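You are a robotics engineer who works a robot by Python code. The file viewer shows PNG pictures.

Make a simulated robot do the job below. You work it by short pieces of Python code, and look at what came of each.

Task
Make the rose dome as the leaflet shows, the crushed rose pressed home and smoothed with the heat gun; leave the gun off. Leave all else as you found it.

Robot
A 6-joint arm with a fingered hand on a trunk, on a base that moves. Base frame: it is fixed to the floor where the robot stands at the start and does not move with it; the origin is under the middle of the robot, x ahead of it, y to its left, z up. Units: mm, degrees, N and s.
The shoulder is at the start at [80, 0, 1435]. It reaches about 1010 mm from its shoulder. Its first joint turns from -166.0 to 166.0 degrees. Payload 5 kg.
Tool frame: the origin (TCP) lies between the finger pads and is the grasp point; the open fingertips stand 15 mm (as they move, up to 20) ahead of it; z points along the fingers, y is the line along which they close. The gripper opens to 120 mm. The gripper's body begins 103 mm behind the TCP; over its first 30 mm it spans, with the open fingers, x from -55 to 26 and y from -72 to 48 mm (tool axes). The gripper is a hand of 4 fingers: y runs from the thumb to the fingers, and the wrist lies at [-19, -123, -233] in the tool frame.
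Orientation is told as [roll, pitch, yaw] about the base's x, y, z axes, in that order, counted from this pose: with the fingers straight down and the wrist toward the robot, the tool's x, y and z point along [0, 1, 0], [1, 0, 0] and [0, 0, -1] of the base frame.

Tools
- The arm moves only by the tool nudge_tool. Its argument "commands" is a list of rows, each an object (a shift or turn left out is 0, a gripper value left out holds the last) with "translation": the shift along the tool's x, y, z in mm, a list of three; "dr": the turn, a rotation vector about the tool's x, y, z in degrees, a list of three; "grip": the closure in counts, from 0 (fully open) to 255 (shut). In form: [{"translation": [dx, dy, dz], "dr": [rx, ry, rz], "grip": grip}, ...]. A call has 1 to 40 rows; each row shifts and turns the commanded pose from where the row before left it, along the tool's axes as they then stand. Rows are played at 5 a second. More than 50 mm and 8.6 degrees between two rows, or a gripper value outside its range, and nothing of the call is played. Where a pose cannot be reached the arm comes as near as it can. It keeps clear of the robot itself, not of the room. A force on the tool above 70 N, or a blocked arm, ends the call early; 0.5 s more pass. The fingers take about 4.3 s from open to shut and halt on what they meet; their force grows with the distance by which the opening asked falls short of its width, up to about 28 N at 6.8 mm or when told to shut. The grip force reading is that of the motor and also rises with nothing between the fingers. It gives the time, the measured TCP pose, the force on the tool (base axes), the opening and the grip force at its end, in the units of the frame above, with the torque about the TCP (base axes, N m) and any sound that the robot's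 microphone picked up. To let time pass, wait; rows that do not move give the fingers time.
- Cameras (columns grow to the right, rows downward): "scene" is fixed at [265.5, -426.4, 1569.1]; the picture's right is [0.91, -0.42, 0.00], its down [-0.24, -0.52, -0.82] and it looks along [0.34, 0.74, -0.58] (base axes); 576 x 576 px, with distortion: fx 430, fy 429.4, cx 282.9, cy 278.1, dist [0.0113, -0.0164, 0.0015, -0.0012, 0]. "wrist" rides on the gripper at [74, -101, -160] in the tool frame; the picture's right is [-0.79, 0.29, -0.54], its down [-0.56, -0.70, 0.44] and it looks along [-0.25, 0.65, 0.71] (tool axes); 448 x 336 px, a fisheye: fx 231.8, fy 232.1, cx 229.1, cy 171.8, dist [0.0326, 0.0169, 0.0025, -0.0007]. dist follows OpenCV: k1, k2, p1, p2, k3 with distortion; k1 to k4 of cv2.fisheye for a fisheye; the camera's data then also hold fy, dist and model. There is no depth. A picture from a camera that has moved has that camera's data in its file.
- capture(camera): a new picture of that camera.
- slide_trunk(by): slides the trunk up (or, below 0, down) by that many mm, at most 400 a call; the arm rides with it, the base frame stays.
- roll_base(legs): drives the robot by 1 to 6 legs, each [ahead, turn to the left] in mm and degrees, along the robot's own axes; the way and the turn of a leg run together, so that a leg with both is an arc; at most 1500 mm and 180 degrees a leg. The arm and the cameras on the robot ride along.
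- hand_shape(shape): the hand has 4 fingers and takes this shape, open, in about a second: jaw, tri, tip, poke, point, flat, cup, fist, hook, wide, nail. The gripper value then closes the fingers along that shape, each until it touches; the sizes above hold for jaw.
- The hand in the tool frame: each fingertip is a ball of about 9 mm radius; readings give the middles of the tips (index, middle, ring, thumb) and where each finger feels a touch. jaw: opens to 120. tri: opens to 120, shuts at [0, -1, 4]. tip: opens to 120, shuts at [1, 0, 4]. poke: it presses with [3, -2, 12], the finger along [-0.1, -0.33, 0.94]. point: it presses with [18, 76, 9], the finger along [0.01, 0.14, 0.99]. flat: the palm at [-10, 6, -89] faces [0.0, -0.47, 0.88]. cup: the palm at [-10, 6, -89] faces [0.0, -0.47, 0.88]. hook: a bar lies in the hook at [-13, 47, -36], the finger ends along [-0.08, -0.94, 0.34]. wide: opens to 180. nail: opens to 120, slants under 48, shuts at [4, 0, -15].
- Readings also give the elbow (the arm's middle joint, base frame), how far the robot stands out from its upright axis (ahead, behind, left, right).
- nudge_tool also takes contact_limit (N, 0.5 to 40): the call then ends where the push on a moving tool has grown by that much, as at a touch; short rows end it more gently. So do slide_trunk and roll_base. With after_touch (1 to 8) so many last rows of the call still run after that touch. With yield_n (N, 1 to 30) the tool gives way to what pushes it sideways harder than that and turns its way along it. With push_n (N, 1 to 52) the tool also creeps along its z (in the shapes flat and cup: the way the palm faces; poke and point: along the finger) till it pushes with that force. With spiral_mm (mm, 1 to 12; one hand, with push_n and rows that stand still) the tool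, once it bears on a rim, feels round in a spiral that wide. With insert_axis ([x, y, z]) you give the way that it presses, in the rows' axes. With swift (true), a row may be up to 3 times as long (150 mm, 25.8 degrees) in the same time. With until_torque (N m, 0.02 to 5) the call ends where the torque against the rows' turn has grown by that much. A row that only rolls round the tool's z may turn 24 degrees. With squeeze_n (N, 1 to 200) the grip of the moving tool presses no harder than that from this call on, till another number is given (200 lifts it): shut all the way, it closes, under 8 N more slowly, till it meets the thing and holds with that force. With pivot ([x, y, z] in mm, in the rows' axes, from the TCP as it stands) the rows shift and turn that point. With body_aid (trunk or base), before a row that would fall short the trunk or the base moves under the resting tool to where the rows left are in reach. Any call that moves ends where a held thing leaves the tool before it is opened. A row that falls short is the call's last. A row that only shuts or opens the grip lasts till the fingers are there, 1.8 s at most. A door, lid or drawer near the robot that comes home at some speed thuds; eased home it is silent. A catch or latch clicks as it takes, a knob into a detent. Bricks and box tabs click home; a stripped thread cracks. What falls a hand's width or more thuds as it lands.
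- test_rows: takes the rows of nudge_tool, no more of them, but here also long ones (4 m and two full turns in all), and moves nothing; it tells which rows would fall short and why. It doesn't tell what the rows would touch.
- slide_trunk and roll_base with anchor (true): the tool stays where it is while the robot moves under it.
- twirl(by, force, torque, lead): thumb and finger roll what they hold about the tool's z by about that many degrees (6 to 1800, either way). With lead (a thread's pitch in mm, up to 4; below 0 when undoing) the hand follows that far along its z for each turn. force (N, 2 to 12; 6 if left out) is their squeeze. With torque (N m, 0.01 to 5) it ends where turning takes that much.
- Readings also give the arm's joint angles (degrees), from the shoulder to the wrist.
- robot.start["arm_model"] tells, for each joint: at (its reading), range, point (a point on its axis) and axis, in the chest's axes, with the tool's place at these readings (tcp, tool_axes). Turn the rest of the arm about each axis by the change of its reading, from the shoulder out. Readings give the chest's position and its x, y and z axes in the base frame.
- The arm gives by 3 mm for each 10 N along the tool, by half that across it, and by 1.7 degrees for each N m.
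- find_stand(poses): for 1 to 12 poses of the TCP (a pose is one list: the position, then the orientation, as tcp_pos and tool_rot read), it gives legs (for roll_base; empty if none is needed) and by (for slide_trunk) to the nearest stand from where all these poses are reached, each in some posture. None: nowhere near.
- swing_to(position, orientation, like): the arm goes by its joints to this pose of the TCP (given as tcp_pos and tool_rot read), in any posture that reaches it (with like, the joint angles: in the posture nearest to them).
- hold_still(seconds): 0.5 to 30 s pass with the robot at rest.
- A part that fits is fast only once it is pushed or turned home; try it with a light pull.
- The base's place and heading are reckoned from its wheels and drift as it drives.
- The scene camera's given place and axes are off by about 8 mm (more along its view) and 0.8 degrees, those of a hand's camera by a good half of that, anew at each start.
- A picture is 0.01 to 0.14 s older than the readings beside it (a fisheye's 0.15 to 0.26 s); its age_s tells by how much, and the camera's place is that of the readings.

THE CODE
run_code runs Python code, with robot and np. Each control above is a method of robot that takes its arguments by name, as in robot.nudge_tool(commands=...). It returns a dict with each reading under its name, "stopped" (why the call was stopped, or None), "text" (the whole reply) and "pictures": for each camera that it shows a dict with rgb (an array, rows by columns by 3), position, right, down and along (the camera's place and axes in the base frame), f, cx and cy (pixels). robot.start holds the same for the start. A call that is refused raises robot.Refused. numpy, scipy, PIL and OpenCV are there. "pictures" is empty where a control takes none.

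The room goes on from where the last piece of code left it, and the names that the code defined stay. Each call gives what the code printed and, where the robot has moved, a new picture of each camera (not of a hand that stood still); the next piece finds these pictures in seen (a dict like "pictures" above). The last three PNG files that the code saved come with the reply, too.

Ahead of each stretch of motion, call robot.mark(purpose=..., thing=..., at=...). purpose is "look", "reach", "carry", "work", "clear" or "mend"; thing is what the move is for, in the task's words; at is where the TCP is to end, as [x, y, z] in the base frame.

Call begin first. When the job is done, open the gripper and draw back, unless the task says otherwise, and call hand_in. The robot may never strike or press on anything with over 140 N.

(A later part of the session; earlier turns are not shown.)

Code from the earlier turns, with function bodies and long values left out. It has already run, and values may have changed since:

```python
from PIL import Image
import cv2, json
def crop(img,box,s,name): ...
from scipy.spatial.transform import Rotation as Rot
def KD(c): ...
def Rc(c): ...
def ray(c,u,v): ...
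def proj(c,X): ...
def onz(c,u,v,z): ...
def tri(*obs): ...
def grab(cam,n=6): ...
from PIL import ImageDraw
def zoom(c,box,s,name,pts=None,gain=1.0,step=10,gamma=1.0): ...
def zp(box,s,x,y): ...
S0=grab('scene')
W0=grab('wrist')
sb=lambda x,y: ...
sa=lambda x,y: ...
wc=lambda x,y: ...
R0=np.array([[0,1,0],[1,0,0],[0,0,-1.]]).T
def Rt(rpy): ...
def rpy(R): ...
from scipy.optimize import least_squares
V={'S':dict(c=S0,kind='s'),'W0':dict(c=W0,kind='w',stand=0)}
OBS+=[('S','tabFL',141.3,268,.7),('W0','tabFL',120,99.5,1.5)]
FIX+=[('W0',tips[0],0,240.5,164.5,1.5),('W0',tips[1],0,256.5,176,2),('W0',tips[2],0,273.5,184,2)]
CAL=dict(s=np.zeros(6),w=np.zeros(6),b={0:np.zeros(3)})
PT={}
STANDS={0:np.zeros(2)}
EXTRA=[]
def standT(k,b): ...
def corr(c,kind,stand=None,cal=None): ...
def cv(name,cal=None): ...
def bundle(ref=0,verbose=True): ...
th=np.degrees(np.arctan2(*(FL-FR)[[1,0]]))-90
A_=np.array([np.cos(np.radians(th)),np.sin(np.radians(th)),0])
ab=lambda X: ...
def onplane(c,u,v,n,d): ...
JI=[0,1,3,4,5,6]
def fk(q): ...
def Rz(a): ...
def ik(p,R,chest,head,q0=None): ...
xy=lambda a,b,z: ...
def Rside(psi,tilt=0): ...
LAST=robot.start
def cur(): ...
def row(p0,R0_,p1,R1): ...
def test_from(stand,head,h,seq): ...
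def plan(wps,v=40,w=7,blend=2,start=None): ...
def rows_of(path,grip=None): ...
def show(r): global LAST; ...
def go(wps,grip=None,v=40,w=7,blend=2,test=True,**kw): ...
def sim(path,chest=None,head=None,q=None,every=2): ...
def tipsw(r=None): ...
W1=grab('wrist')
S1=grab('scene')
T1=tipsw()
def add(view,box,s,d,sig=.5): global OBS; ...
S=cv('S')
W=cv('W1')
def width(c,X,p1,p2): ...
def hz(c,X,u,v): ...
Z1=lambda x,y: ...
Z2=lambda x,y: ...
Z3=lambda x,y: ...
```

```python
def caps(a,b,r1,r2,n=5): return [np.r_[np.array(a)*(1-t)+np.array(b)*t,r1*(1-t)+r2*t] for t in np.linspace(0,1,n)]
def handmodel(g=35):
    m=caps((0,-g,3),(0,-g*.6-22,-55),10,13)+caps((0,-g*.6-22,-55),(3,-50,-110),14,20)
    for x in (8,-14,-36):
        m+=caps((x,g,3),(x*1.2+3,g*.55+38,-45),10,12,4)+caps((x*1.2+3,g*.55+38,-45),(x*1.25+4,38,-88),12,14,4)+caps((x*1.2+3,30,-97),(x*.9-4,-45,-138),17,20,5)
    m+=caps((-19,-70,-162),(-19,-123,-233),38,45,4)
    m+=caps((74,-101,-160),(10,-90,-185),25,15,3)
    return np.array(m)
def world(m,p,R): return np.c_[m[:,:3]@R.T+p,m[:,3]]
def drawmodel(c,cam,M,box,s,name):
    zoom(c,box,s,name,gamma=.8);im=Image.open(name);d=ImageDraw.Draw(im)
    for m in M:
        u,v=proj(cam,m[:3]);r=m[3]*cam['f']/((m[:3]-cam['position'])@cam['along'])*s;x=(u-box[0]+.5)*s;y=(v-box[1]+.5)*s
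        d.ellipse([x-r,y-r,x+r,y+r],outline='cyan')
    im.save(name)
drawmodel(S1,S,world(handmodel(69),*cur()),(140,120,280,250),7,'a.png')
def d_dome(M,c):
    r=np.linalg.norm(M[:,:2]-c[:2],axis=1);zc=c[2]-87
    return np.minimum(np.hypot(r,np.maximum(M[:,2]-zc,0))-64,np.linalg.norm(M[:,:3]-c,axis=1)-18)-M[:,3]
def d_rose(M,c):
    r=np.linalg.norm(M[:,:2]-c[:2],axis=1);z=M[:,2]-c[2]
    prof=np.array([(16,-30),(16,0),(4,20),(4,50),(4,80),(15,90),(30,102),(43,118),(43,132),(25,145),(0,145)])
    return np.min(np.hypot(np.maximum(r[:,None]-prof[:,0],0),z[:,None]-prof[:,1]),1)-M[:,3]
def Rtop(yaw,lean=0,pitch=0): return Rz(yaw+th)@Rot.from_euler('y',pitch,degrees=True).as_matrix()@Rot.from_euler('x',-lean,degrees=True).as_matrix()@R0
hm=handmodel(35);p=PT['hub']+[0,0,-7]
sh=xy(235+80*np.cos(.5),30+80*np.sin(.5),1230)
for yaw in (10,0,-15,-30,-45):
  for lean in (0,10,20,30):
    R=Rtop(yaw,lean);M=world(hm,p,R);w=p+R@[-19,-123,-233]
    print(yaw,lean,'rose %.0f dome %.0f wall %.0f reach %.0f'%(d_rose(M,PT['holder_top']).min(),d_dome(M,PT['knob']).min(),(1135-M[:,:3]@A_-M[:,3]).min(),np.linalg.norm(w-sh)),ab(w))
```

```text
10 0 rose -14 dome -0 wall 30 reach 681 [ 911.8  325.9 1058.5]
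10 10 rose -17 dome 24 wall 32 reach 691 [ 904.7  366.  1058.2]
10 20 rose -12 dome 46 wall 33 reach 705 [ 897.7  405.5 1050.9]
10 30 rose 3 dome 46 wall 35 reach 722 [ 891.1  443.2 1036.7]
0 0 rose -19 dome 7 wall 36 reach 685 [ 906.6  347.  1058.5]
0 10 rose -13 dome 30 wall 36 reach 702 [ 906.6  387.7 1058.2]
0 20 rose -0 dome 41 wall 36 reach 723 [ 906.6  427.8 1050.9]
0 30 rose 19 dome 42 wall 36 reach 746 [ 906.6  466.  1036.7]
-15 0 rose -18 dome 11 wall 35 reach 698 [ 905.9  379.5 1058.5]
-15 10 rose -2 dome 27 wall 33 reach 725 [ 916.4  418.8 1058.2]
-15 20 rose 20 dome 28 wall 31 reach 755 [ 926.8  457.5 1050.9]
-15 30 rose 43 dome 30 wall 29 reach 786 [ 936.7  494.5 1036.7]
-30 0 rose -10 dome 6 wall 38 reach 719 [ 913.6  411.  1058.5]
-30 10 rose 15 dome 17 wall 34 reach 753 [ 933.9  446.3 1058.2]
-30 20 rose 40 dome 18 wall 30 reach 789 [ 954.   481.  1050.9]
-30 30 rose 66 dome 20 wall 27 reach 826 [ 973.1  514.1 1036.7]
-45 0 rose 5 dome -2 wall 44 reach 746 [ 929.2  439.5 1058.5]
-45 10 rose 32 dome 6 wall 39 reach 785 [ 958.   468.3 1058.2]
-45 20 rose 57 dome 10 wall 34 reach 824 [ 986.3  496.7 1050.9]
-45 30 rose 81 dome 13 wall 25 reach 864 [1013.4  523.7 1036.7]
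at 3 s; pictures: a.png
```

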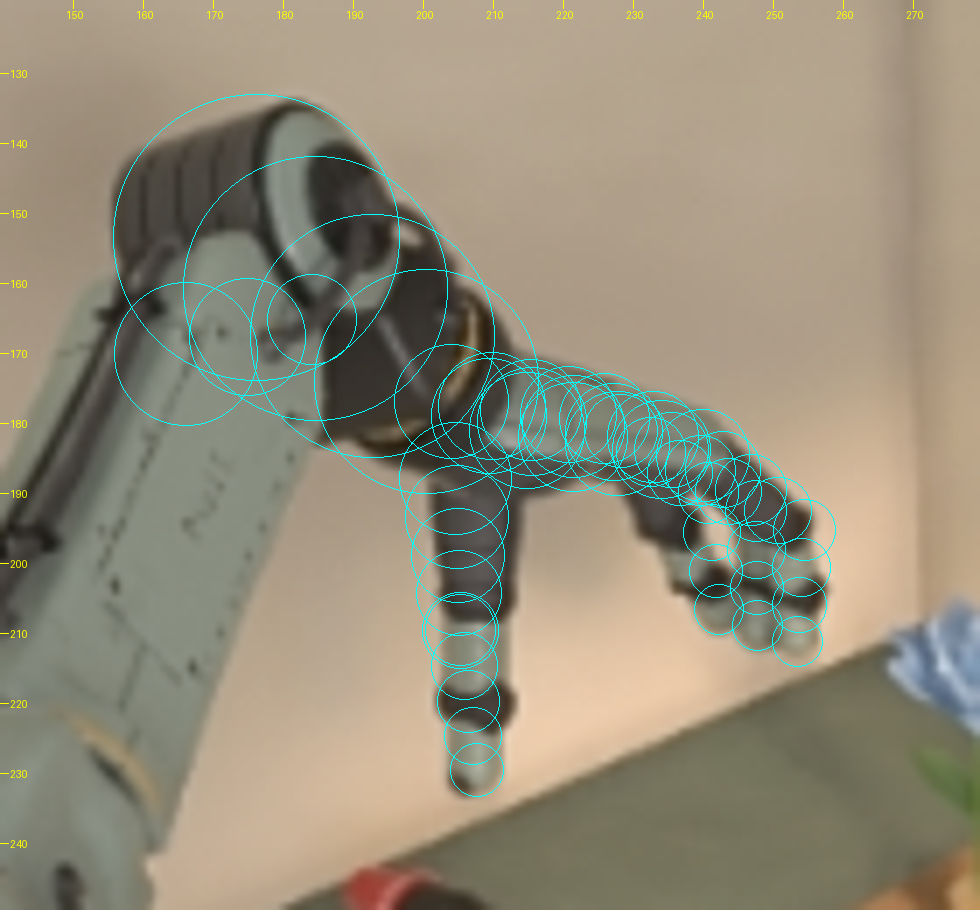

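```python
W0c=cv('W0')
for n,a,b in [('leg',(182,424),(99,217.5)),('low tray FL',(241.5,476),(177,230)),('mid tray FL',(169,359),(108,183)),('top tray FL',(172.5,326),(140,157))]:
    X,e=tri((S,*a),(W0c,*b));print(n,ab(X),e)
print(ab(onz(S,141.3,268,802)),ab(onz(S,503,553,802)))
hm=handmodel(35);p=PT['hub']+[0,0,-7]
for st in [(232,28),(240,28)]:
 for yaw,lean,pitch in [(0,30,0),(0,35,0),(0,35,-5),(-5,35,-5),(-10,30,-5),(5,40,-5),(0,40,-5)]:
    R=Rtop(yaw,lean,pitch);M=world(hm,p,R);q,e,el,wr=ik(p,R,xy(*st,1200),54)
    F=np.array(caps(el,wr,60,45,12))
    print(st,yaw,lean,pitch,'rose %.0f forearm %.0f dome %.0f'%(d_rose(M,PT['holder_top']).min(),d_rose(F,PT['holder_top']).min(),d_dome(M,PT['knob']).min()),q,e,ab(el),ab(wr))
q=None
for f in (.5,1):
    t=np.radians(55*f);Rr=242/np.radians(55);ch=np.array([3+Rr*np.sin(t),Rr*(1-np.cos(t)),1435]);print(ab(ch));q=sim([cur()],ch,55*f,q)
```

```text
leg [562.4 602.2   8.9] [1.3, 1.3]
low tray FL [572.2 222.8  69.5] [0.6, 0.6]
mid tray FL [569.5 599.6 395.4] [0.7, 0.7]
top tray FL [578.8 536.3 592.1] [0.6, 0.6]
[554.8 614.4 802. ] [ 555.1 -519.   802. ]
(232, 28) 0 30 0 rose 19 forearm 37 dome 42 [  0.8  63.9   0.   29.4 -43.1 -75.7  27. ] 0.0 [ 619.9  280.1 1055.8] [ 906.7  465.6 1036.9]
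(232, 28) 0 35 0 rose 30 forearm 48 dome 44 [ -0.3  71.3   0.   11.9 -49.1 -71.1  33.5] 2.0 [ 628.4  295.2 1106.2] [ 904.3  481.5 1027.7]
(232, 28) 0 35 -5 rose 24 forearm 41 dome 43 [ -1.1  62.7   0.   28.6 -51.2 -74.7  31. ] 0.0 [ 610.   289.1 1047.5] [ 889.6  483.7 1016. ]
(232, 28) -5 35 -5 rose 33 forearm 50 dome 39 [ -1.3  70.4   0.   11.9 -53.7 -72.4  41.7] 4.5 [ 623.3  300.  1100.3] [ 894.9  490.4 1016.8]
(232, 28) -10 30 -5 rose 30 forearm 48 dome 34 [ -0.5  71.2   0.   11.9 -50.8 -73.4  46. ] 4.7 [ 627.4  296.2 1105.4] [ 902.5  483.5 1026.1]
(232, 28) 5 40 -5 rose 26 forearm 44 dome 48 [ -1.9  60.5   0.   31.3 -53.8 -73.6  25.9] 0.0 [ 602.1  289.7 1033.2] [ 879.3  488.2 1005. ]
(232, 28) 0 40 -5 rose 36 forearm 52 dome 44 [ -2.1  69.6   0.   11.9 -57.  -71.3  37.9] 3.3 [ 618.8  303.6 1094.2] [ 886.7  497.1 1005.7]
(240, 28) 0 30 0 rose 19 forearm 34 dome 42 [  0.5  61.2   0.   35.1 -42.7 -78.1  25.2] 0.0 [ 620.6  278.1 1037.9] [ 906.7  465.6 1036.9]
(240, 28) 0 35 0 rose 30 forearm 44 dome 44 [ -0.7  66.3   0.   22.7 -47.9 -75.6  29.2] 0.0 [ 626.9  291.9 1072. ] [ 906.7  483.7 1027.4]
(240, 28) 0 35 -5 rose 24 forearm 39 dome 43 [ -1.5  59.9   0.   34.3 -50.6 -76.9  28.8] 0.0 [ 610.3  286.6 1029.5] [ 889.6  483.7 1016. ]
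(240, 28) -5 35 -5 rose 33 forearm 50 dome 39 [ -1.7  70.4   0.   11.9 -53.8 -73.6  41.9] 0.6 [ 629.5  302.4 1099.9] [ 899.6  494.8 1016.1]
(240, 28) -10 30 -5 rose 30 forearm 49 dome 34 [ -0.9  71.1   0.   11.9 -50.8 -74.6  46.2] 0.7 [ 633.7  298.6 1105. ] [ 907.4  487.8 1025.5]
(240, 28) 5 40 -5 rose 26 forearm 42 dome 48 [ -2.3  58.    0.   36.4 -53.3 -75.4  23.9] 0.0 [ 602.7  287.3 1017.5] [ 879.3  488.2 1005. ]
(240, 28) 0 40 -5 rose 36 forearm 51 dome 44 [ -2.5  66.9   0.   17.6 -56.3 -74.1  35.4] 0.0 [ 620.7  302.8 1075.9] [ 890.5  500.8 1005. ]
[ 121.9  -14.6 1435. ]
[ 720.4  370.1 1009.2] [-35.   24.5   0.   98.  -24.1 -87.4  31. ] 0.0 el [ 352.4  132.6 1080.8] wr [ 580.1  339.2 1230.8]
[ 233.8   28.3 1435. ]
[ 720.4  370.1 1009.2] [ -8.7   9.1   0.  121.4 -24.9 -95.1  28.6] 0.0 el [ 374.2  144.4 1039.3] wr [ 580.1  339.2 1230.8]
at 3 s; pictures: none, as the robot has not moved
```

```python
robot.mark(purpose='reach',thing='leaf ring',at=list(LAST['tcp_pos']))
show(robot.roll_base(legs=[[244,55]],anchor=True))
```

```text
time_s: 11.7
tcp_pos: [560.4, 591.1, 1010.1]
tool_rot: [0.1, -5.1, 23.7]
force: [0.0, -0.2, 0.9]
wrist_torque: [0.02, 0.03, -0.04]
finger_gap: 119.5
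grip_force: 0.0
shape: jaw
fingertips: [[7.8, 68.1, 3.6], [-14.0, 69.4, 4.9], [-35.5, 69.7, -0.2], [0.3, -70.9, 2.2]]
joint angles: [-8.6, 9.0, 0.0, 121.6, -24.8, -94.9, 28.4]
elbow: [303.5, 267.2, 1037.9]
trunk travel left (down, up): [-714.0, 126.0]
robot x, y, heading: [209.1, 110.8, 53.7]
stands out: [672.0, 296.0, 338.0, 338.0]
chest position: [209.9, 110.5, 1435.6]
chest axes: [[0.5918, 0.8061, 0.0004], [-0.8061, 0.5918, -0.0001], [-0.0003, -0.0003, 1.0]]
ab [ 730.4  360.4 1010.1]
at 12 s; pictures: scene, wrist
```

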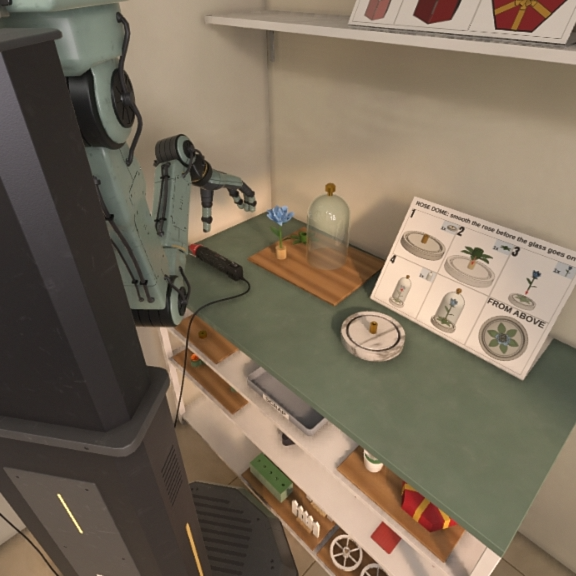

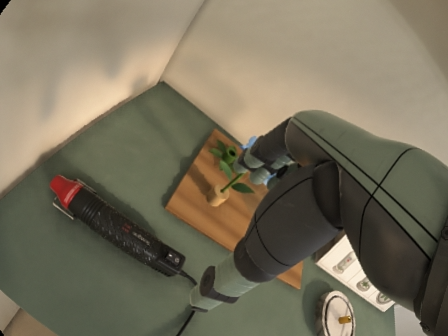

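```python
W2=grab('wrist');S2=grab('scene');T2=tipsw();STANDS[1]=np.array(LAST['chest position'][:2]);CAL['b'][1]=np.zeros(3);V['W2']=dict(c=W2,kind='w',stand=1)
g=lambda c:cv2.cvtColor(c['rgb'],cv2.COLOR_RGB2GRAY)
o1=[o for o in OBS if o[0]=='W1']
p1=np.float32([o[2:4] for o in o1])[:,None];p2,st,er=cv2.calcOpticalFlowPyrLK(g(W1),g(W2),p1,p1+np.float32([3,4.5]),winSize=(11,11),maxLevel=0,flags=cv2.OPTFLOW_USE_INITIAL_FLOW)
for o,a,b,e in zip(o1,p1[:,0],p2[:,0],er): print(o[1],b-a,e); OBS.append(('W2',o[1],float(b[0]),float(b[1]),o[4]))
f1=FIX[-4:];p1=np.float32([o[3:5] for o in f1])[:,None];p2,st,er=cv2.calcOpticalFlowPyrLK(g(S1),g(S2),p1,None,winSize=(11,11),maxLevel=0)
print(p2[:,0]-p1[:,0])
for i in range(4): FIX.append(('S',T2[i],1,*p2[i,0].astype(float),.6))
bundle()
```

```text
trayBL [3.2 4.4] [5.2]
trayFL [3.1 4.8] [5.9]
holder_top [2.8 5.1] [9.1]
hub [3.  4.5] [4.2]
trayFR [1.4 4.2] [5.7]
lfBL [2.3 4.6] [6.1]
sock [1.8 4.8] [9.5]
guncord [3.3 5.1] [3.6]
swI [3.2 5.1] [5.]
swO [2.9 5.1] [5.8]
logo [3.6 5. ] [2.4]
tabBL [2.7 3.1] [6.8]
[[-1.5 -1.4]
 [-1.3 -1.4]
 [-1.4 -1.2]
 [-0.9 -1.1]]
cal {'s': [-3.41, 2.38, 2.97, -0.81, -0.56, 0.12], 'w': [-0.69, -0.11, -0.37, 0.15, -0.01, 0.14], 'b': {0: [0.0, 0.0, 0.0], 1: [4.28, 3.61, 1.97]}} cost 14.1
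guncord [570.5 574.1 812.5] +- [2.  1.8 2.3] [('S', 0.4), ('W0', 0.6), ('W1', 1.1), ('W2', 0.6)]
holder_top [725.8 639.4 842.6] +- [1.9 1.5 1.9] [('W1', 0.2), ('S', 0.1), ('W0', 0.1), ('W2', 0.2)]
hub [839.2 699.8 832.9] +- [2.8 2.  2.5] [('W1', 0.1), ('S', 0.3), ('W2', 0.1)]
knob [ 852.8  569.6 1050.8] +- [2.5 2.7 2. ] [('W0', 0.1), ('S', 0.0)]
lfBL [868.5 343.2 806. ] +- [2.4 2.1 2.4] [('W0', 0.6), ('W1', 0.1), ('S', 0.1), ('W2', 0.3)]
lfTL [1010.6  395.5 1066.3] +- [3.7 3.1 2.7] [('S', 0.1), ('W0', 0.1)]
logo [527.7 672.6 848.3] +- [1.7 1.5 3.2] [('W1', 0.1), ('S', 0.7), ('W2', 0.2)]
sock [784.3 207.2 851.8] +- [2.2 2.3 2.4] [('W1', 0.2), ('S', 0.4), ('W2', 0.2)]
swI [555.8 606.5 852.8] +- [1.6 1.2 2.6] [('W1', 0.0), ('S', 0.1), ('W2', 0.0)]
swO [561.2 595.4 849.2] +- [1.6 1.3 2.5] [('W1', 0.2), ('S', 0.2), ('W2', 0.1)]
tabBL [849.5 986.4 794. ] +- [8.2 6.4 6.6] [('W1', 0.2), ('W0', 0.6), ('W2', 0.4)]
trayBL [882.9 786.7 806.4] +- [2.6 2.3 2.1] [('W0', 0.5), ('W1', 0.2), ('S', 0.2), ('W2', 0.3)]
trayFL [623.2 674.7 806.4] +- [1.5 1.6 2. ] [('W1', 0.1), ('S', 0.1), ('W2', 0.1)]
trayFR [763.6 354.8 806.4] +- [2.  2.  1.9] [('W0', 1.0), ('W1', 0.5), ('S', 0.6), ('W2', 0.3)]
at 12 s; pictures: none, as the robot has not moved
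```

```python
STAND=1
def toW(p,R=None):
    A,t=standT(STAND,CAL['b'][STAND]); return A@np.array(p,float)+t if R is None else (A@np.array(p,float)+t,A@R)
def toR(p):
    A,t=standT(STAND,CAL['b'][STAND]); return (A.T@(np.array(p)-t)).round(1).tolist()
def cur(): return toW(LAST['tcp_pos'],Rt(LAST['tool_rot']))
def show(r):
    global LAST; LAST=r
    print('\n'.join(l for l in r['text'].split('\n') if not l.startswith(('stands out','chest axes','robot x','joints allow','shape')))); print('world ab',ab(cur()[0])); return r
def sim(path,dh=0,q=None,every=2,g=35):
    chest=toW(LAST['chest position'])+[0,0,dh]; ax=LAST['chest axes'][0]; head=np.degrees(np.arctan2(ax[1],ax[0]))+CAL['b'][STAND][2]
    q=np.array(LAST['joint angles']) if q is None else q; hm=handmodel(g)
    for i,(p,R) in enumerate(path):
        q,e,el,wr=ik(p,R,chest,head,q);M=np.vstack([world(hm,p,R),caps(el,wr,65,45,10)])
        if i%every==0 or i==len(path)-1:
            tb=(np.hypot(np.maximum(553-M[:,:3]@A_,0),np.maximum(M[:,2]-803,0))-M[:,3])
            print(ab(p).round(),q[JI].round(),e,'el',ab(el).round(),'wr',ab(wr).round(),'rose %.0f dome %.0f table hand %.0f arm %.0f'%(d_rose(M,ROSE).min(),d_dome(M,PT['knob']).min(),tb[:-10].min(),tb[-10:].min()))
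    return q
ROSE=PT['holder_top'].copy()
Rring=Rtop(0,33,-3);pring=PT['hub']+[0,0,-8]
wp=[(xy(800,385,1055),Rtop(0,15,-4)),(xy(930,380,1066),Rtop(0,28,-3)),(pring+[0,0,235],Rring)]
q=sim(plan(wp))
for d in (100,140,180,210,235): sim([(pring+[0,0,235-d],Rring)],-d,q)
robot.mark(purpose='reach',thing='leaf ring',at=toR(pring))
show(robot.hand_shape(shape='tip'))
go(wp,grip=135)
```

```text
[ 724.  379. 1010.] [ -8.   9. 122. -25. -95.  28.] 0.0 el [ 379.  150. 1040.] wr [ 583.  346. 1231.] rose 93 dome 183 table hand 191 arm 229
[ 766.  382. 1034.] [  -9.   18.  113.  -32. -100.   24.] 0.0 el [ 424.  194. 1062.] wr [ 626.  389. 1258.] rose 75 dome 161 table hand 216 arm 224
[ 827.  383. 1055.] [  -7.   29.   99.  -39. -101.   20.] 0.0 el [ 475.  236. 1098.] wr [ 690.  436. 1275.] rose 63 dome 128 table hand 237 arm 240
[ 896.  381. 1063.] [ -5.  38.  82. -42. -96.  18.] 0.0 el [ 521.  259. 1138.] wr [ 761.  460. 1275.] rose 65 dome 96 table hand 245 arm 272
[ 965.  375. 1064.] [ -2.  47.  63. -44. -89.  20.] 0.0 el [ 565.  274. 1187.] wr [ 831.  474. 1269.] rose 63 dome 79 table hand 246 arm 319
[1016.  368. 1061.] [  1.  56.  44. -46. -81.  24.] 0.0 el [ 601.  283. 1240.] wr [ 882.  477. 1261.] rose 78 dome 84 table hand 243 arm 372
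[1030.  366. 1060.] [  1.  59.  37. -47. -78.  26.] 0.0 el [ 612.  285. 1261.] wr [ 896.  476. 1259.] rose 86 dome 81 table hand 242 arm 393
[1030.  366.  960.] [  1.  59.  37. -47. -78.  26.] 0.0 el [ 612.  285. 1161.] wr [ 896.  476. 1159.] rose 39 dome 43 table hand 142 arm 293
[1030.  366.  920.] [  1.  59.  37. -47. -78.  26.] 0.0 el [ 612.  285. 1121.] wr [ 896.  476. 1119.] rose 38 dome 42 table hand 102 arm 253
[1030.  366.  880.] [  1.  59.  37. -47. -78.  26.] 0.0 el [ 612.  285. 1081.] wr [ 896.  476. 1079.] rose 38 dome 42 table hand 62 arm 213
[1030.  366.  850.] [  1.  59.  37. -47. -78.  26.] 0.0 el [ 612.  285. 1051.] wr [ 896.  476. 1049.] rose 24 dome 42 table hand 32 arm 183
[1030.  366.  825.] [  1.  59.  37. -47. -78.  26.] 0.0 el [ 612.  285. 1026.] wr [ 896.  476. 1024.] rose 22 dome 42 table hand 7 arm 158
time_s: 12.6
tcp_pos: [560.8, 591.2, 1009.8]
tool_rot: [0.0, -5.1, 23.7]
force: [0.3, 0.2, -0.9]
wrist_torque: [0.0, -0.01, -0.02]
finger_gap: 112.9
grip_force: 0.0
fingertips: [[0.8, 66.7, 2.8], [-12.7, -3.9, -50.1], [-34.2, -8.1, -62.8], [0.3, -70.9, 2.2]]
joint angles: [-8.6, 9.0, 0.0, 121.6, -24.8, -94.9, 28.4]
elbow: [303.5, 267.2, 1037.9]
trunk travel left (down, up): [-714.0, 126.0]
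chest position: [210.3, 110.9, 1435.6]
world ab [ 724.5  379.1 1009.8]
time_s: 15.6
tcp_pos: [853.1, 673.1, 1060.2]
tool_rot: [-33.2, -2.8, 18.4]
force: [-0.1, -0.5, 0.0]
wrist_torque: [-0.02, -0.01, 0.0]
finger_gap: 54.3
grip_force: 0.1
fingertips: [[0.4, 36.9, 5.6], [-11.5, -3.6, -56.1], [-32.8, -8.3, -64.6], [0.5, -39.0, 4.0]]
joint angles: [1.4, 58.9, 0.0, 37.9, -47.1, -78.2, 25.6]
elbow: [482.8, 468.8, 1254.2]
trunk travel left (down, up): [-714.0, 126.0]
chest position: [209.7, 110.6, 1434.5]
world ab [1027.7  365.1 1060.2]
at 16 s; pictures: scene, wrist
```

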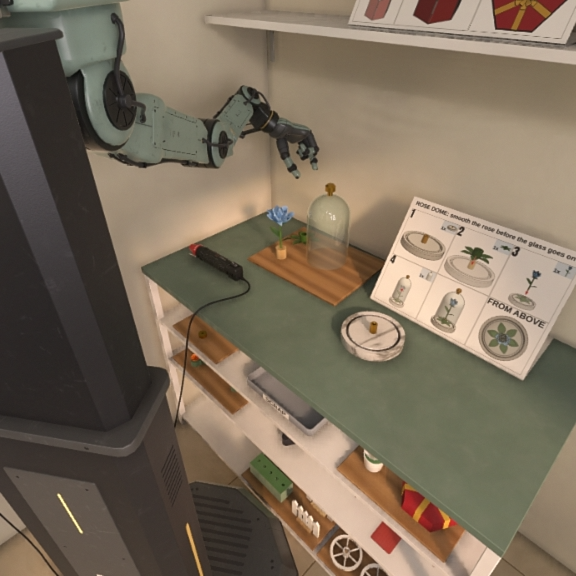

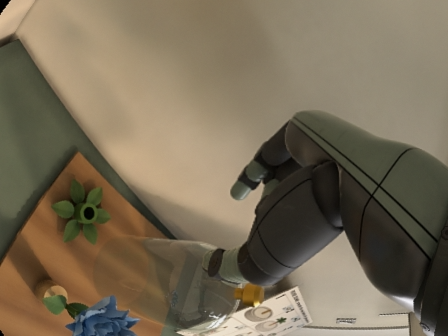

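```python
def view(name):
    V[name]=dict(c=grab('wrist'),kind='w',stand=STAND,r=LAST,s=grab('scene')); return V[name]['c'],V[name]['s']
def tipsW(r=None): return np.array([toW(t) for t in tipsw(r)])
W3,S3=view('W3');S=cv('S')
zoom(W3,(0,140,150,336),6,'a.png',proj(cv('W3'),[PT[k] for k in('hub','trayBL','holder_top')]),gamma=.7)
zoom(W3,(80,220,320,336),5,'b.png',proj(cv('W3'),[PT[k] for k in('knob','lfTL')]),gamma=.7)
zoom(S3,(260,110,350,200),10,'c.png',proj(S,tipsW()),gamma=.7)
```

```text
at 16 s; pictures: a.png, b.png, c.png
```

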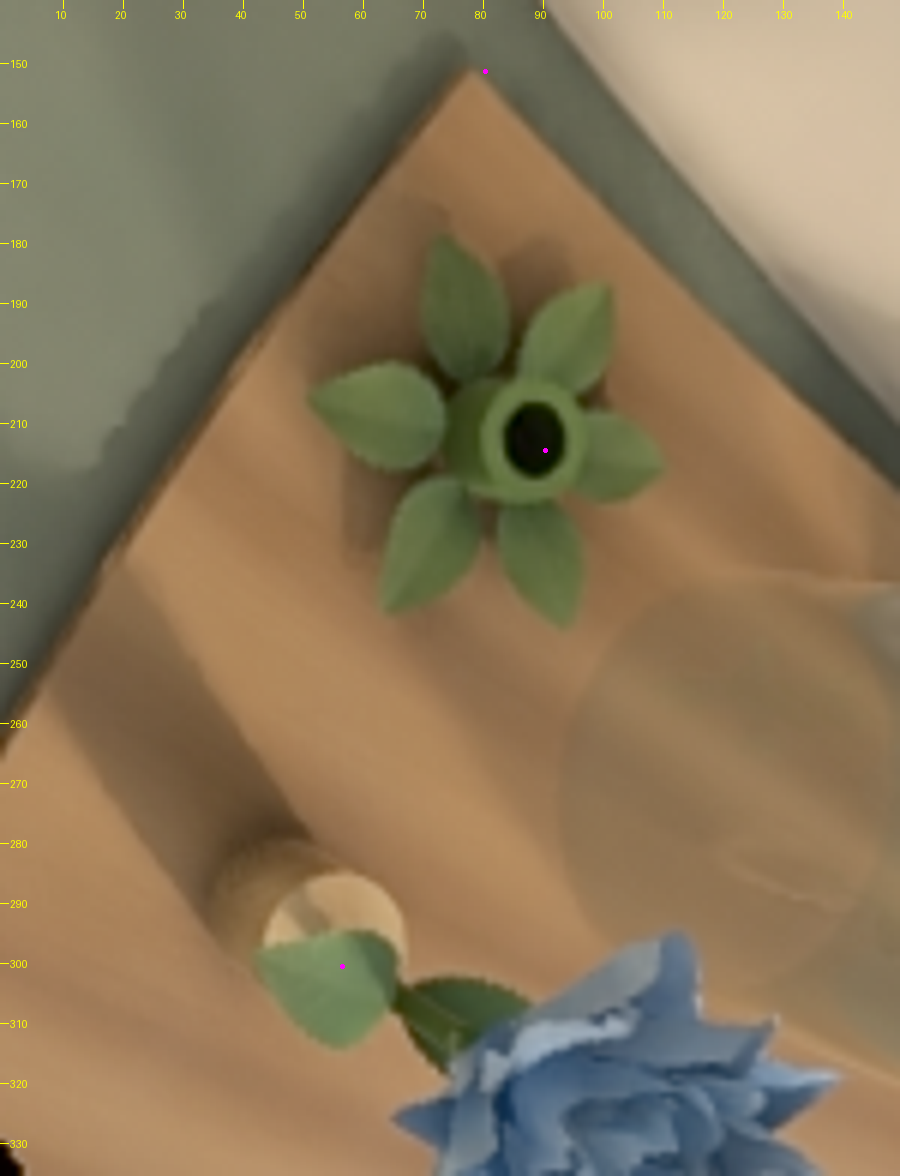

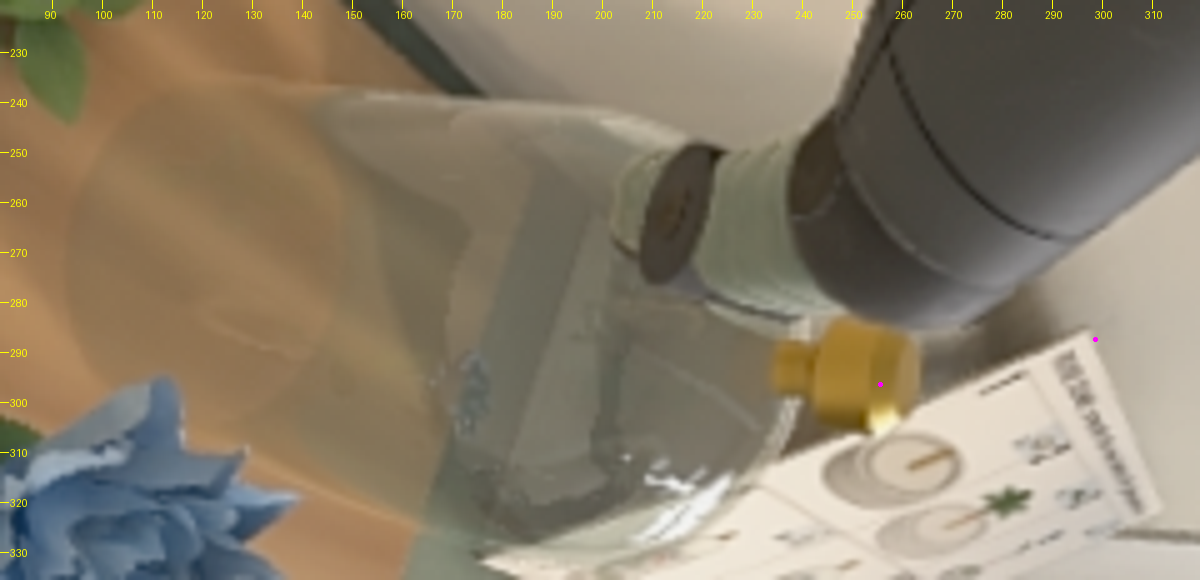

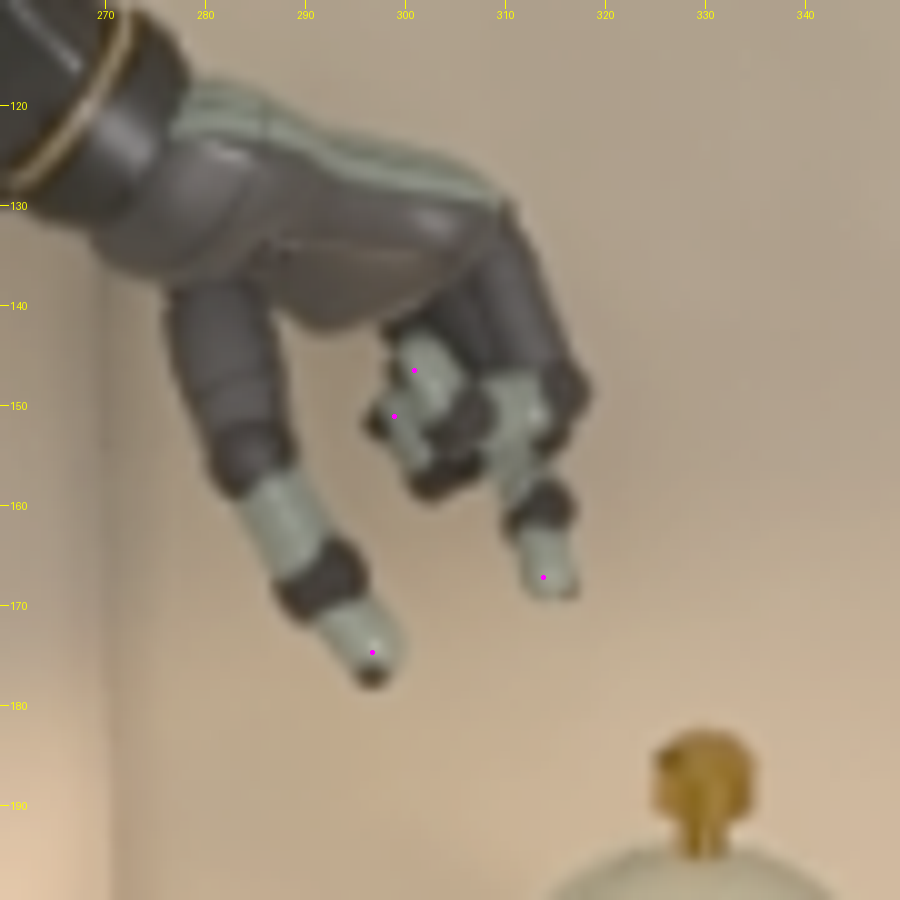

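```python
add('W3',(0,140),6,dict(hub=(534,438),trayBL=(472,63)),.4)
add('W3',(0,140),6,dict(holder_top=(334,950)),.8)
add('W3',(80,220),5,dict(knob=(867,375),lfTL=(1089,329)),.6)
T=tipsw()
FIX.append(('S',T[0],1,*zp((260,110),10,549,572),.6));FIX.append(('S',T[3],1,*zp((260,110),10,372,654),.6))
bundle()
for k in('hub','holder_top','knob','sock','trayBL'):print(k,ab(PT[k]))
W=cv('W3');Z=lambda x,y:zp((0,140),6,x,y)
def circ(c,pts,z):
    X=np.array([onz(c,*p,z) for p in pts]);s=least_squares(lambda x:np.linalg.norm(X[:,:2]-x[:2],axis=1)-x[2],np.r_[X[:,:2].mean(0),10]);return ab(np.r_[s.x[:2],z]),round(2*s.x[2],1),np.round(s.fun,1)
print(circ(W,[Z(536,401),Z(566,438),Z(534,477),Z(503,438)],PT['hub'][2]),circ(W,[Z(536,377),Z(587,438),Z(534,501),Z(481,438)],PT['hub'][2]))
print([ab(onz(W,*Z(*p),812)) for p in [(440,232),(608,283),(665,465),(570,630),(385,615),(308,398)]])
show(robot.slide_trunk(by=-170))
W4,S4=view('W4')
zoom(W4,(80,140,300,336),5,'a.png',proj(cv('W4'),[PT['hub'],*tipsW()[[0,3]]]),gamma=.7)
zoom(S4,(220,130,370,280),7,'b.png',proj(cv('S'),tipsW()),gamma=.7)
```

```text
cal {'s': [-1.89, -0.1, 3.86, -0.94, -0.62, 0.11], 'w': [0.08, 0.49, 2.41, 0.27, -0.28, 0.01], 'b': {0: [0.0, 0.0, 0.0], 1: [3.65, 4.09, 1.89]}} cost 20.4
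guncord [571.5 575.4 810.7] +- [1.8 1.6 2.1] [('S', 0.2), ('W0', 0.3), ('W1', 0.5), ('W2', 0.2)]
holder_top [728.  641.  839.7] +- [1.3 1.3 1.3] [('W1', 0.1), ('S', 0.4), ('W0', 0.2), ('W2', 0.4), ('W3', 0.5)]
hub [840.4 702.1 830. ] +- [1.3 1.3 1.5] [('W1', 0.1), ('S', 0.4), ('W2', 0.4), ('W3', 0.2)]
knob [ 854.6  573.1 1047.3] +- [1.3 1.6 1.2] [('W0', 0.3), ('S', 0.4), ('W3', 0.2)]
lfBL [870.4 345.7 803.5] +- [1.9 1.7 2. ] [('W0', 0.9), ('W1', 0.1), ('S', 0.2), ('W2', 0.4)]
lfTL [1014.8  400.1 1062. ] +- [1.9 2.1 1.8] [('S', 0.4), ('W0', 0.4), ('W3', 0.2)]
logo [528.5 672.7 848. ] +- [1.6 1.4 3.3] [('W1', 0.1), ('S', 0.9), ('W2', 0.2)]
sock [786.6 209.7 849.4] +- [1.7 1.8 2. ] [('W1', 0.2), ('S', 0.3), ('W2', 0.3)]
swI [556.7 607.  852.4] +- [1.5 1.2 2.5] [('W1', 0.0), ('S', 0.1), ('W2', 0.0)]
swO [562.2 595.9 848.7] +- [1.5 1.2 2.5] [('W1', 0.2), ('S', 0.5), ('W2', 0.1)]
tabBL [851.4 990.  790.2] +- [8.  6.3 6.4] [('W1', 0.1), ('W0', 0.3), ('W2', 0.3)]
trayBL [882.  788.7 804.4] +- [1.5 1.4 1.5] [('W0', 0.7), ('W1', 0.2), ('S', 0.4), ('W2', 0.6), ('W3', 0.3)]
trayFL [624.1 675.5 804.7] +- [1.3 1.4 1.6] [('W1', 0.1), ('S', 0.3), ('W2', 0.1)]
trayFR [765.1 357.  804.5] +- [1.6 1.7 1.5] [('W0', 1.3), ('W1', 0.5), ('S', 0.7), ('W2', 0.2)]
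hub [1031.5  367.6  830. ]
holder_top [904.9 349.2 839.7]
knob [1000.2  241.7 1047.3]
sock [810.6 -75.7 849.4]
trayBL [1100.5  434.5  804.4]
(array([1031.4,  367.5,  830. ]), np.float64(18.3), array([ 0.1, -0.1,  0.1, -0.1])) (array([1031.5,  367.5,  830. ]), np.float64(30.3), array([-0.1,  0.1, -0.1,  0.1]))
[array([1058.7,  413.6,  812. ]), array([1084.3,  368.1,  812. ]), array([1058.3,  322.1,  812. ]), array([1004.5,  320.8,  812. ]), array([977.6, 367. , 812. ]), array([1005.1,  413.7,  812. ])]
time_s: 18.2
tcp_pos: [853.9, 673.7, 891.5]
tool_rot: [-33.0, -3.0, 18.4]
force: [0.2, -1.2, -0.3]
wrist_torque: [-0.01, 0.01, 0.02]
finger_gap: 54.3
grip_force: 0.1
fingertips: [[0.4, 36.9, 5.6], [-11.5, -3.6, -56.1], [-32.8, -8.3, -64.6], [0.5, -39.0, 4.0]]
joint angles: [1.4, 58.6, 0.0, 38.5, -47.0, -78.2, 25.4]
elbow: [484.1, 463.7, 1086.3]
trunk travel left (down, up): [-544.0, 296.0]
chest position: [210.0, 109.2, 1265.4]
world ab [1028.7  365.   891.5]
at 18 s; pictures: scene, wrist, a.png, b.png
```

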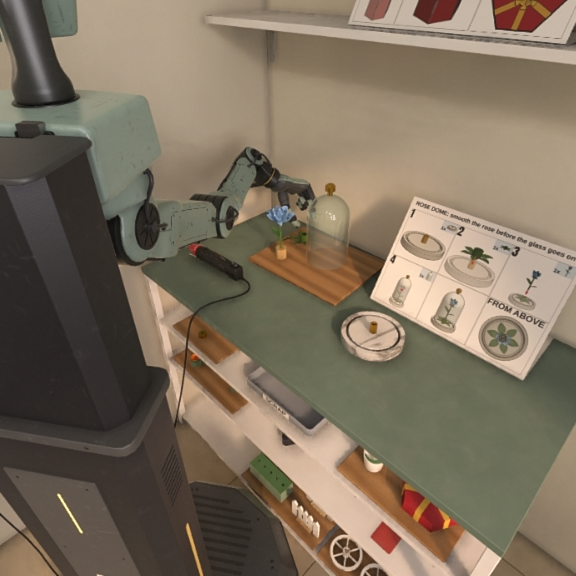

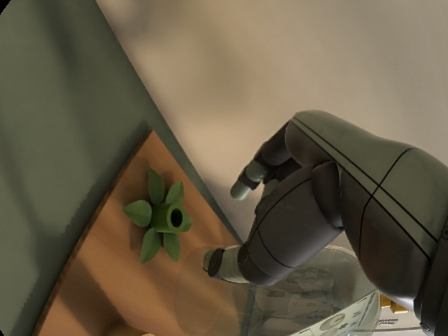

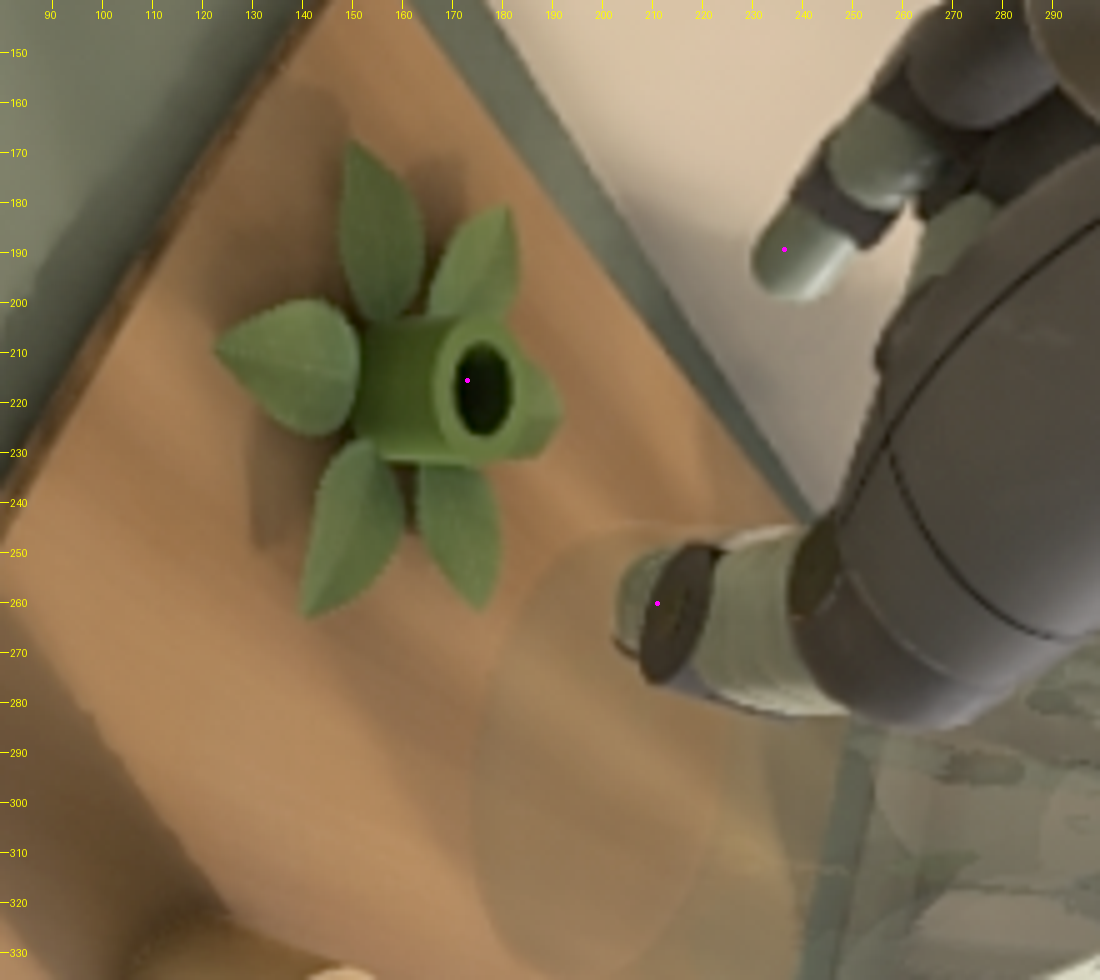

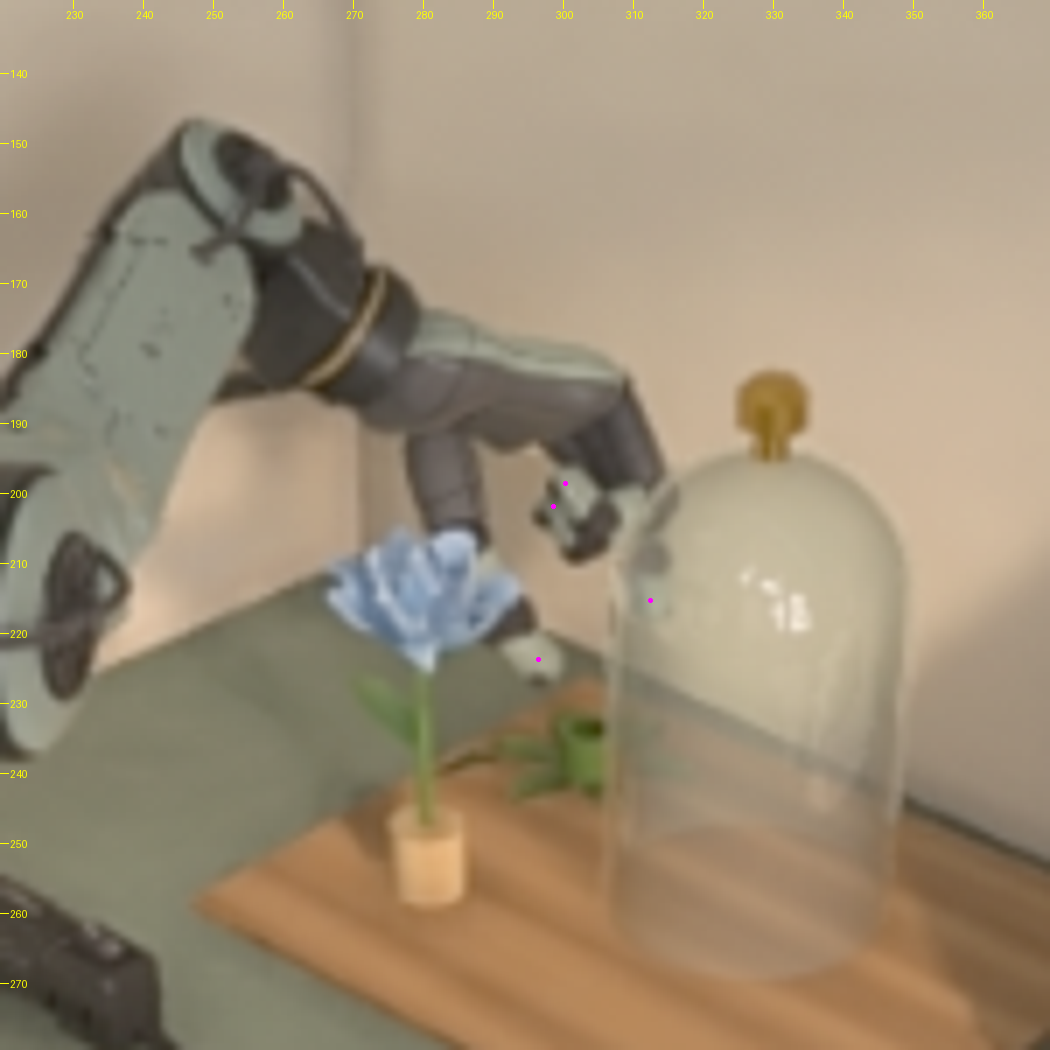

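```python
def cv(name,cal=None):
    v=V[name]; cal=cal or CAL; c=v['c']
    d=cal.get('v',{}).get(name)
    if d is not None:
        R=Rc(c); Q=Rot.from_rotvec(d[3:],degrees=True).as_matrix(); t=np.array(c['position'])+R@np.array([0,40,195.])
        R=Q@R; c=dict(c); c.update(position=t+Q@(np.array(c['position'])-t)+d[:3],right=R[:,0],down=R[:,1],along=R[:,2])
    return corr(c,v['kind'],v.get('stand'),cal)
def projf(c,X):
    Y=(X-c['position'])@Rc(c);x,y=Y[0]/Y[2],Y[1]/Y[2];k=c['dist'];r2=x*x+y*y
    if c['model']=='fisheye':
        r=np.sqrt(r2)+1e-12;t=np.arctan(r);s=t*(1+k[0]*t**2+k[1]*t**4+k[2]*t**6+k[3]*t**8)/r;a,b=x*s,y*s
    else:
        s=1+k[0]*r2+k[1]*r2*r2;a=x*s+2*k[2]*x*y+k[3]*(r2+2*x*x);b=y*s+k[2]*(r2+2*y*y)+2*k[3]*x*y
    return np.array([c['f']*a+c['cx'],c['fy']*b+c['cy']])
def bundle(only=None):
    names=sorted({o[1] for o in OBS if sum(p[1]==o[1] for p in OBS)>1})
    st=[k for k in STANDS if k!=0]; vs=[k for k in V if V[k]['kind']=='w' and any(o[0]==k for o in OBS)]
    x0=np.r_[CAL['s'],CAL['w'],np.ravel([CAL['b'][k] for k in st]),np.zeros(6*len(vs))];n0=len(x0);nb=12+3*len(st)
    for n in names: x0=np.r_[x0,tri(*[(cv(o[0]),o[2],o[3]) for o in OBS if o[1]==n])[0]]
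    def un(x):
        cal=dict(s=x[:6],w=x[6:12],b={0:np.zeros(3)},v=dict(zip(vs,x[nb:n0].reshape(-1,6))))
        for i,k in enumerate(st): cal['b'][k]=x[12+3*i:15+3*i]
        return cal,dict(zip(names,x[n0:].reshape(-1,3)))
    def f(x):
        cal,pt=un(x); cs={k:cv(k,cal) for k in vs+['S']}
        r=list(x[:6]/[6,6,10,.6,.6,.6])+list(x[6:12]/[3,3,5,.35,.35,.35])
        for k in st: r+=list(cal['b'][k]/[10,10,2])
        for k in vs: r+=list(cal['v'][k]/[.6,.6,.6,.12,.12,.12])
        for v,n,u,w,s in OBS:
            if n in pt: r+=list((projf(cs[v],pt[n])-[u,w])/s)
        for v,X,k,u,w,s in FIX:
            A,t=standT(k,cal['b'][k]); c=cs[v] if v=='S' else corr(V[v]['c'],'w',k,cal); r+=list((projf(c,A@X+t)-[u,w])/s)
        for e in EXTRA: r+=list(np.atleast_1d(e(pt,cs)))
        return np.array(r)
    s=least_squares(f,x0,loss='soft_l1',f_scale=2,x_scale='jac',max_nfev=25); cal,pt=un(s.x); CAL.update(cal); PT.update(pt)
    print('cal',np.round(CAL['s'],2).tolist(),np.round(CAL['w'],2).tolist(),{a:np.round(b,2).tolist() for a,b in CAL['b'].items()},'cost',round(s.cost,1))
    C=np.sqrt(np.diag(np.linalg.pinv(s.jac.T@s.jac)))[n0:].reshape(-1,3)
    for n,c in zip(names,C):
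        if only is None or n in only: print(n,ab(pt[n]),'+-',c,[(o[0],round(float(np.linalg.norm(proj(cv(o[0]),pt[n])-o[2:4])),1)) for o in OBS if o[1]==n])
add('W4',(80,140),5,dict(hub=(483,389)),.3)
OBS.append(('W4','trayBL',153.3,128.8,1))
FIX.append(('W4',tipsw()[0],1,*zp((80,140),5,796,255),.6))
bundle()
for k in ('W3','W4'):
    r=V[k]['r'];c=V[k]['c'];R=Rt(r['tool_rot']);print(R.T@(c['position']-r['tcp_pos']),np.round(R.T@c['along'],4).tolist(),CAL['v'][k].round(2).tolist())
```

```text
cal [-0.2, -0.25, 4.23, -0.94, -0.72, 0.07] [-3.02, -1.14, 1.07, 0.07, 0.09, -0.12] {0: [0.0, 0.0, 0.0], 1: [3.41, 3.26, 1.92]} cost 19.6
guncord [734.4 341.9 811.2] +- [1.9 1.6 2.1] [('S', 0.3), ('W0', 0.5), ('W1', 0.9), ('W2', 0.5)]
holder_top [903.7 349.3 840.3] +- [1.5 1.2 1.3] [('W1', 0.1), ('S', 0.4), ('W0', 0.1), ('W2', 0.3), ('W3', 0.5)]
hub [1029.7  367.4  831.6] +- [1.5 1.3 1.2] [('W1', 0.2), ('S', 0.3), ('W2', 0.2), ('W3', 0.2), ('W4', 0.1)]
knob [ 998.7  241.6 1047.7] +- [1.5 1.8 1.1] [('W0', 0.3), ('S', 0.5), ('W3', 0.3)]
lfBL [934.6  22.1 805.5] +- [2.  1.8 1.8] [('W0', 0.6), ('W1', 0.1), ('S', 0.3), ('W2', 0.3)]
lfTL [1088.4   23.4 1064.3] +- [2.2 2.4 1.7] [('S', 0.1), ('W0', 0.3), ('W3', 0.1)]
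logo [728.  449.  847.3] +- [1.6 1.3 3.1] [('W1', 0.1), ('S', 0.7), ('W2', 0.2)]
sock [808.7 -76.6 851.7] +- [1.9 1.9 1.8] [('W1', 0.2), ('S', 0.3), ('W2', 0.2)]
swI [731.7 377.5 851.7] +- [1.5 1.  2.5] [('W1', 0.0), ('S', 0.1), ('W2', 0.0)]
swO [733.  365.1 848.1] +- [1.5 1.  2.4] [('W1', 0.2), ('S', 0.2), ('W2', 0.1)]
tabBL [1138.9  632.5  790.6] +- [8.6 6.5 6.6] [('W1', 0.2), ('W0', 0.7), ('W2', 0.5)]
trayBL [1098.4  433.5  805.8] +- [1.8 1.5 1.4] [('W0', 0.8), ('W1', 0.2), ('S', 0.3), ('W2', 0.3), ('W3', 0.3), ('W4', 0.9)]
trayFL [818.  418.  805.6] +- [1.4 1.3 1.5] [('W1', 0.1), ('S', 0.1), ('W2', 0.1)]
trayFR [840.2  69.1 805.7] +- [1.7 1.7 1.3] [('W0', 1.1), ('W1', 0.6), ('S', 0.7), ('W2', 0.2)]
[  74.4 -102.1 -159.5] [-0.2536, 0.6519, 0.7147] [0.16, -0.73, 0.55, -0.12, -0.03, -0.04]
[  71.8 -101.5 -160.7] [-0.2526, 0.6528, 0.7142] [-0.15, 0.48, -0.35, 0.02, 0.01, 0.01]
at 18 s; pictures: none, as the robot has not moved
```

```python
offs=np.array([Rt(V[k]['r']['tool_rot']).T@(V[k]['c']['position']-V[k]['r']['tcp_pos']) for k in('W3','W4')]+[R0.T@(W0['position']-robot.start['tcp_pos'])]);print(offs)
pad=np.array([.5,-1,4.5])
pg=PT['hub']+[0,0,-7.5]-Rring@pad;print(ab(pg))
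robot.mark(purpose='reach',thing='leaf ring',at=toR(pg))
show(robot.slide_trunk(by=-45))
go([(pg,Rring)],v=8,contact_limit=4)
W5,S5=view('W5')
zoom(W5,(160,160,290,290),8,'a.png',proj(cv('W5'),[PT['hub'],*tipsW()[[0,3]],PT['hub']-[0,0,7.5]]),gamma=.7)
```

```text
[[  74.4 -102.1 -159.5]
 [  71.8 -101.5 -160.7]
 [  73.2 -100.4 -160.3]]
[1030.5  369.4  828.2]
time_s: 19.4
tcp_pos: [852.7, 673.9, 845.9]
tool_rot: [-33.0, -3.0, 18.4]
force: [0.2, -0.4, 0.0]
wrist_torque: [0.03, -0.03, 0.0]
finger_gap: 54.3
grip_force: 0.0
fingertips: [[0.4, 36.9, 5.6], [-11.5, -3.6, -56.1], [-32.8, -8.3, -64.6], [0.5, -39.0, 4.0]]
joint angles: [1.4, 58.6, 0.0, 38.4, -47.0, -78.1, 25.5]
elbow: [483.1, 466.4, 1042.7]
trunk travel left (down, up): [-499.0, 341.0]
chest position: [210.1, 110.3, 1221.4]
world ab [1027.   365.3  845.9]
time_s: 21.4
tcp_pos: [855.1, 680.6, 831.0]
tool_rot: [-33.0, -3.0, 18.4]
force: [0.6, 0.4, 1.3]
wrist_torque: [-0.01, 0.03, -0.02]
finger_gap: 55.9
grip_force: 0.1
fingertips: [[0.4, 36.9, 5.6], [-11.5, -3.6, -56.1], [-32.8, -8.3, -64.6], [0.1, -38.4, 3.1]]
touch: [[3.3, 41.2, 15.9], -, -, [4.7, -43.3, 15.7]]
joint angles: [1.3, 60.9, 0.0, 31.3, -47.8, -75.0, 29.2]
elbow: [484.3, 471.6, 1058.1]
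trunk travel left (down, up): [-500.0, 340.0]
chest position: [209.9, 110.2, 1221.4]
stopped in row 5: the force on the tool changed by as much as was asked; the commanded pose now lies on the row's line, as far along as the tool got
world ab [1031.4  370.9  831. ]
at 22 s; pictures: scene, wrist, a.png
```

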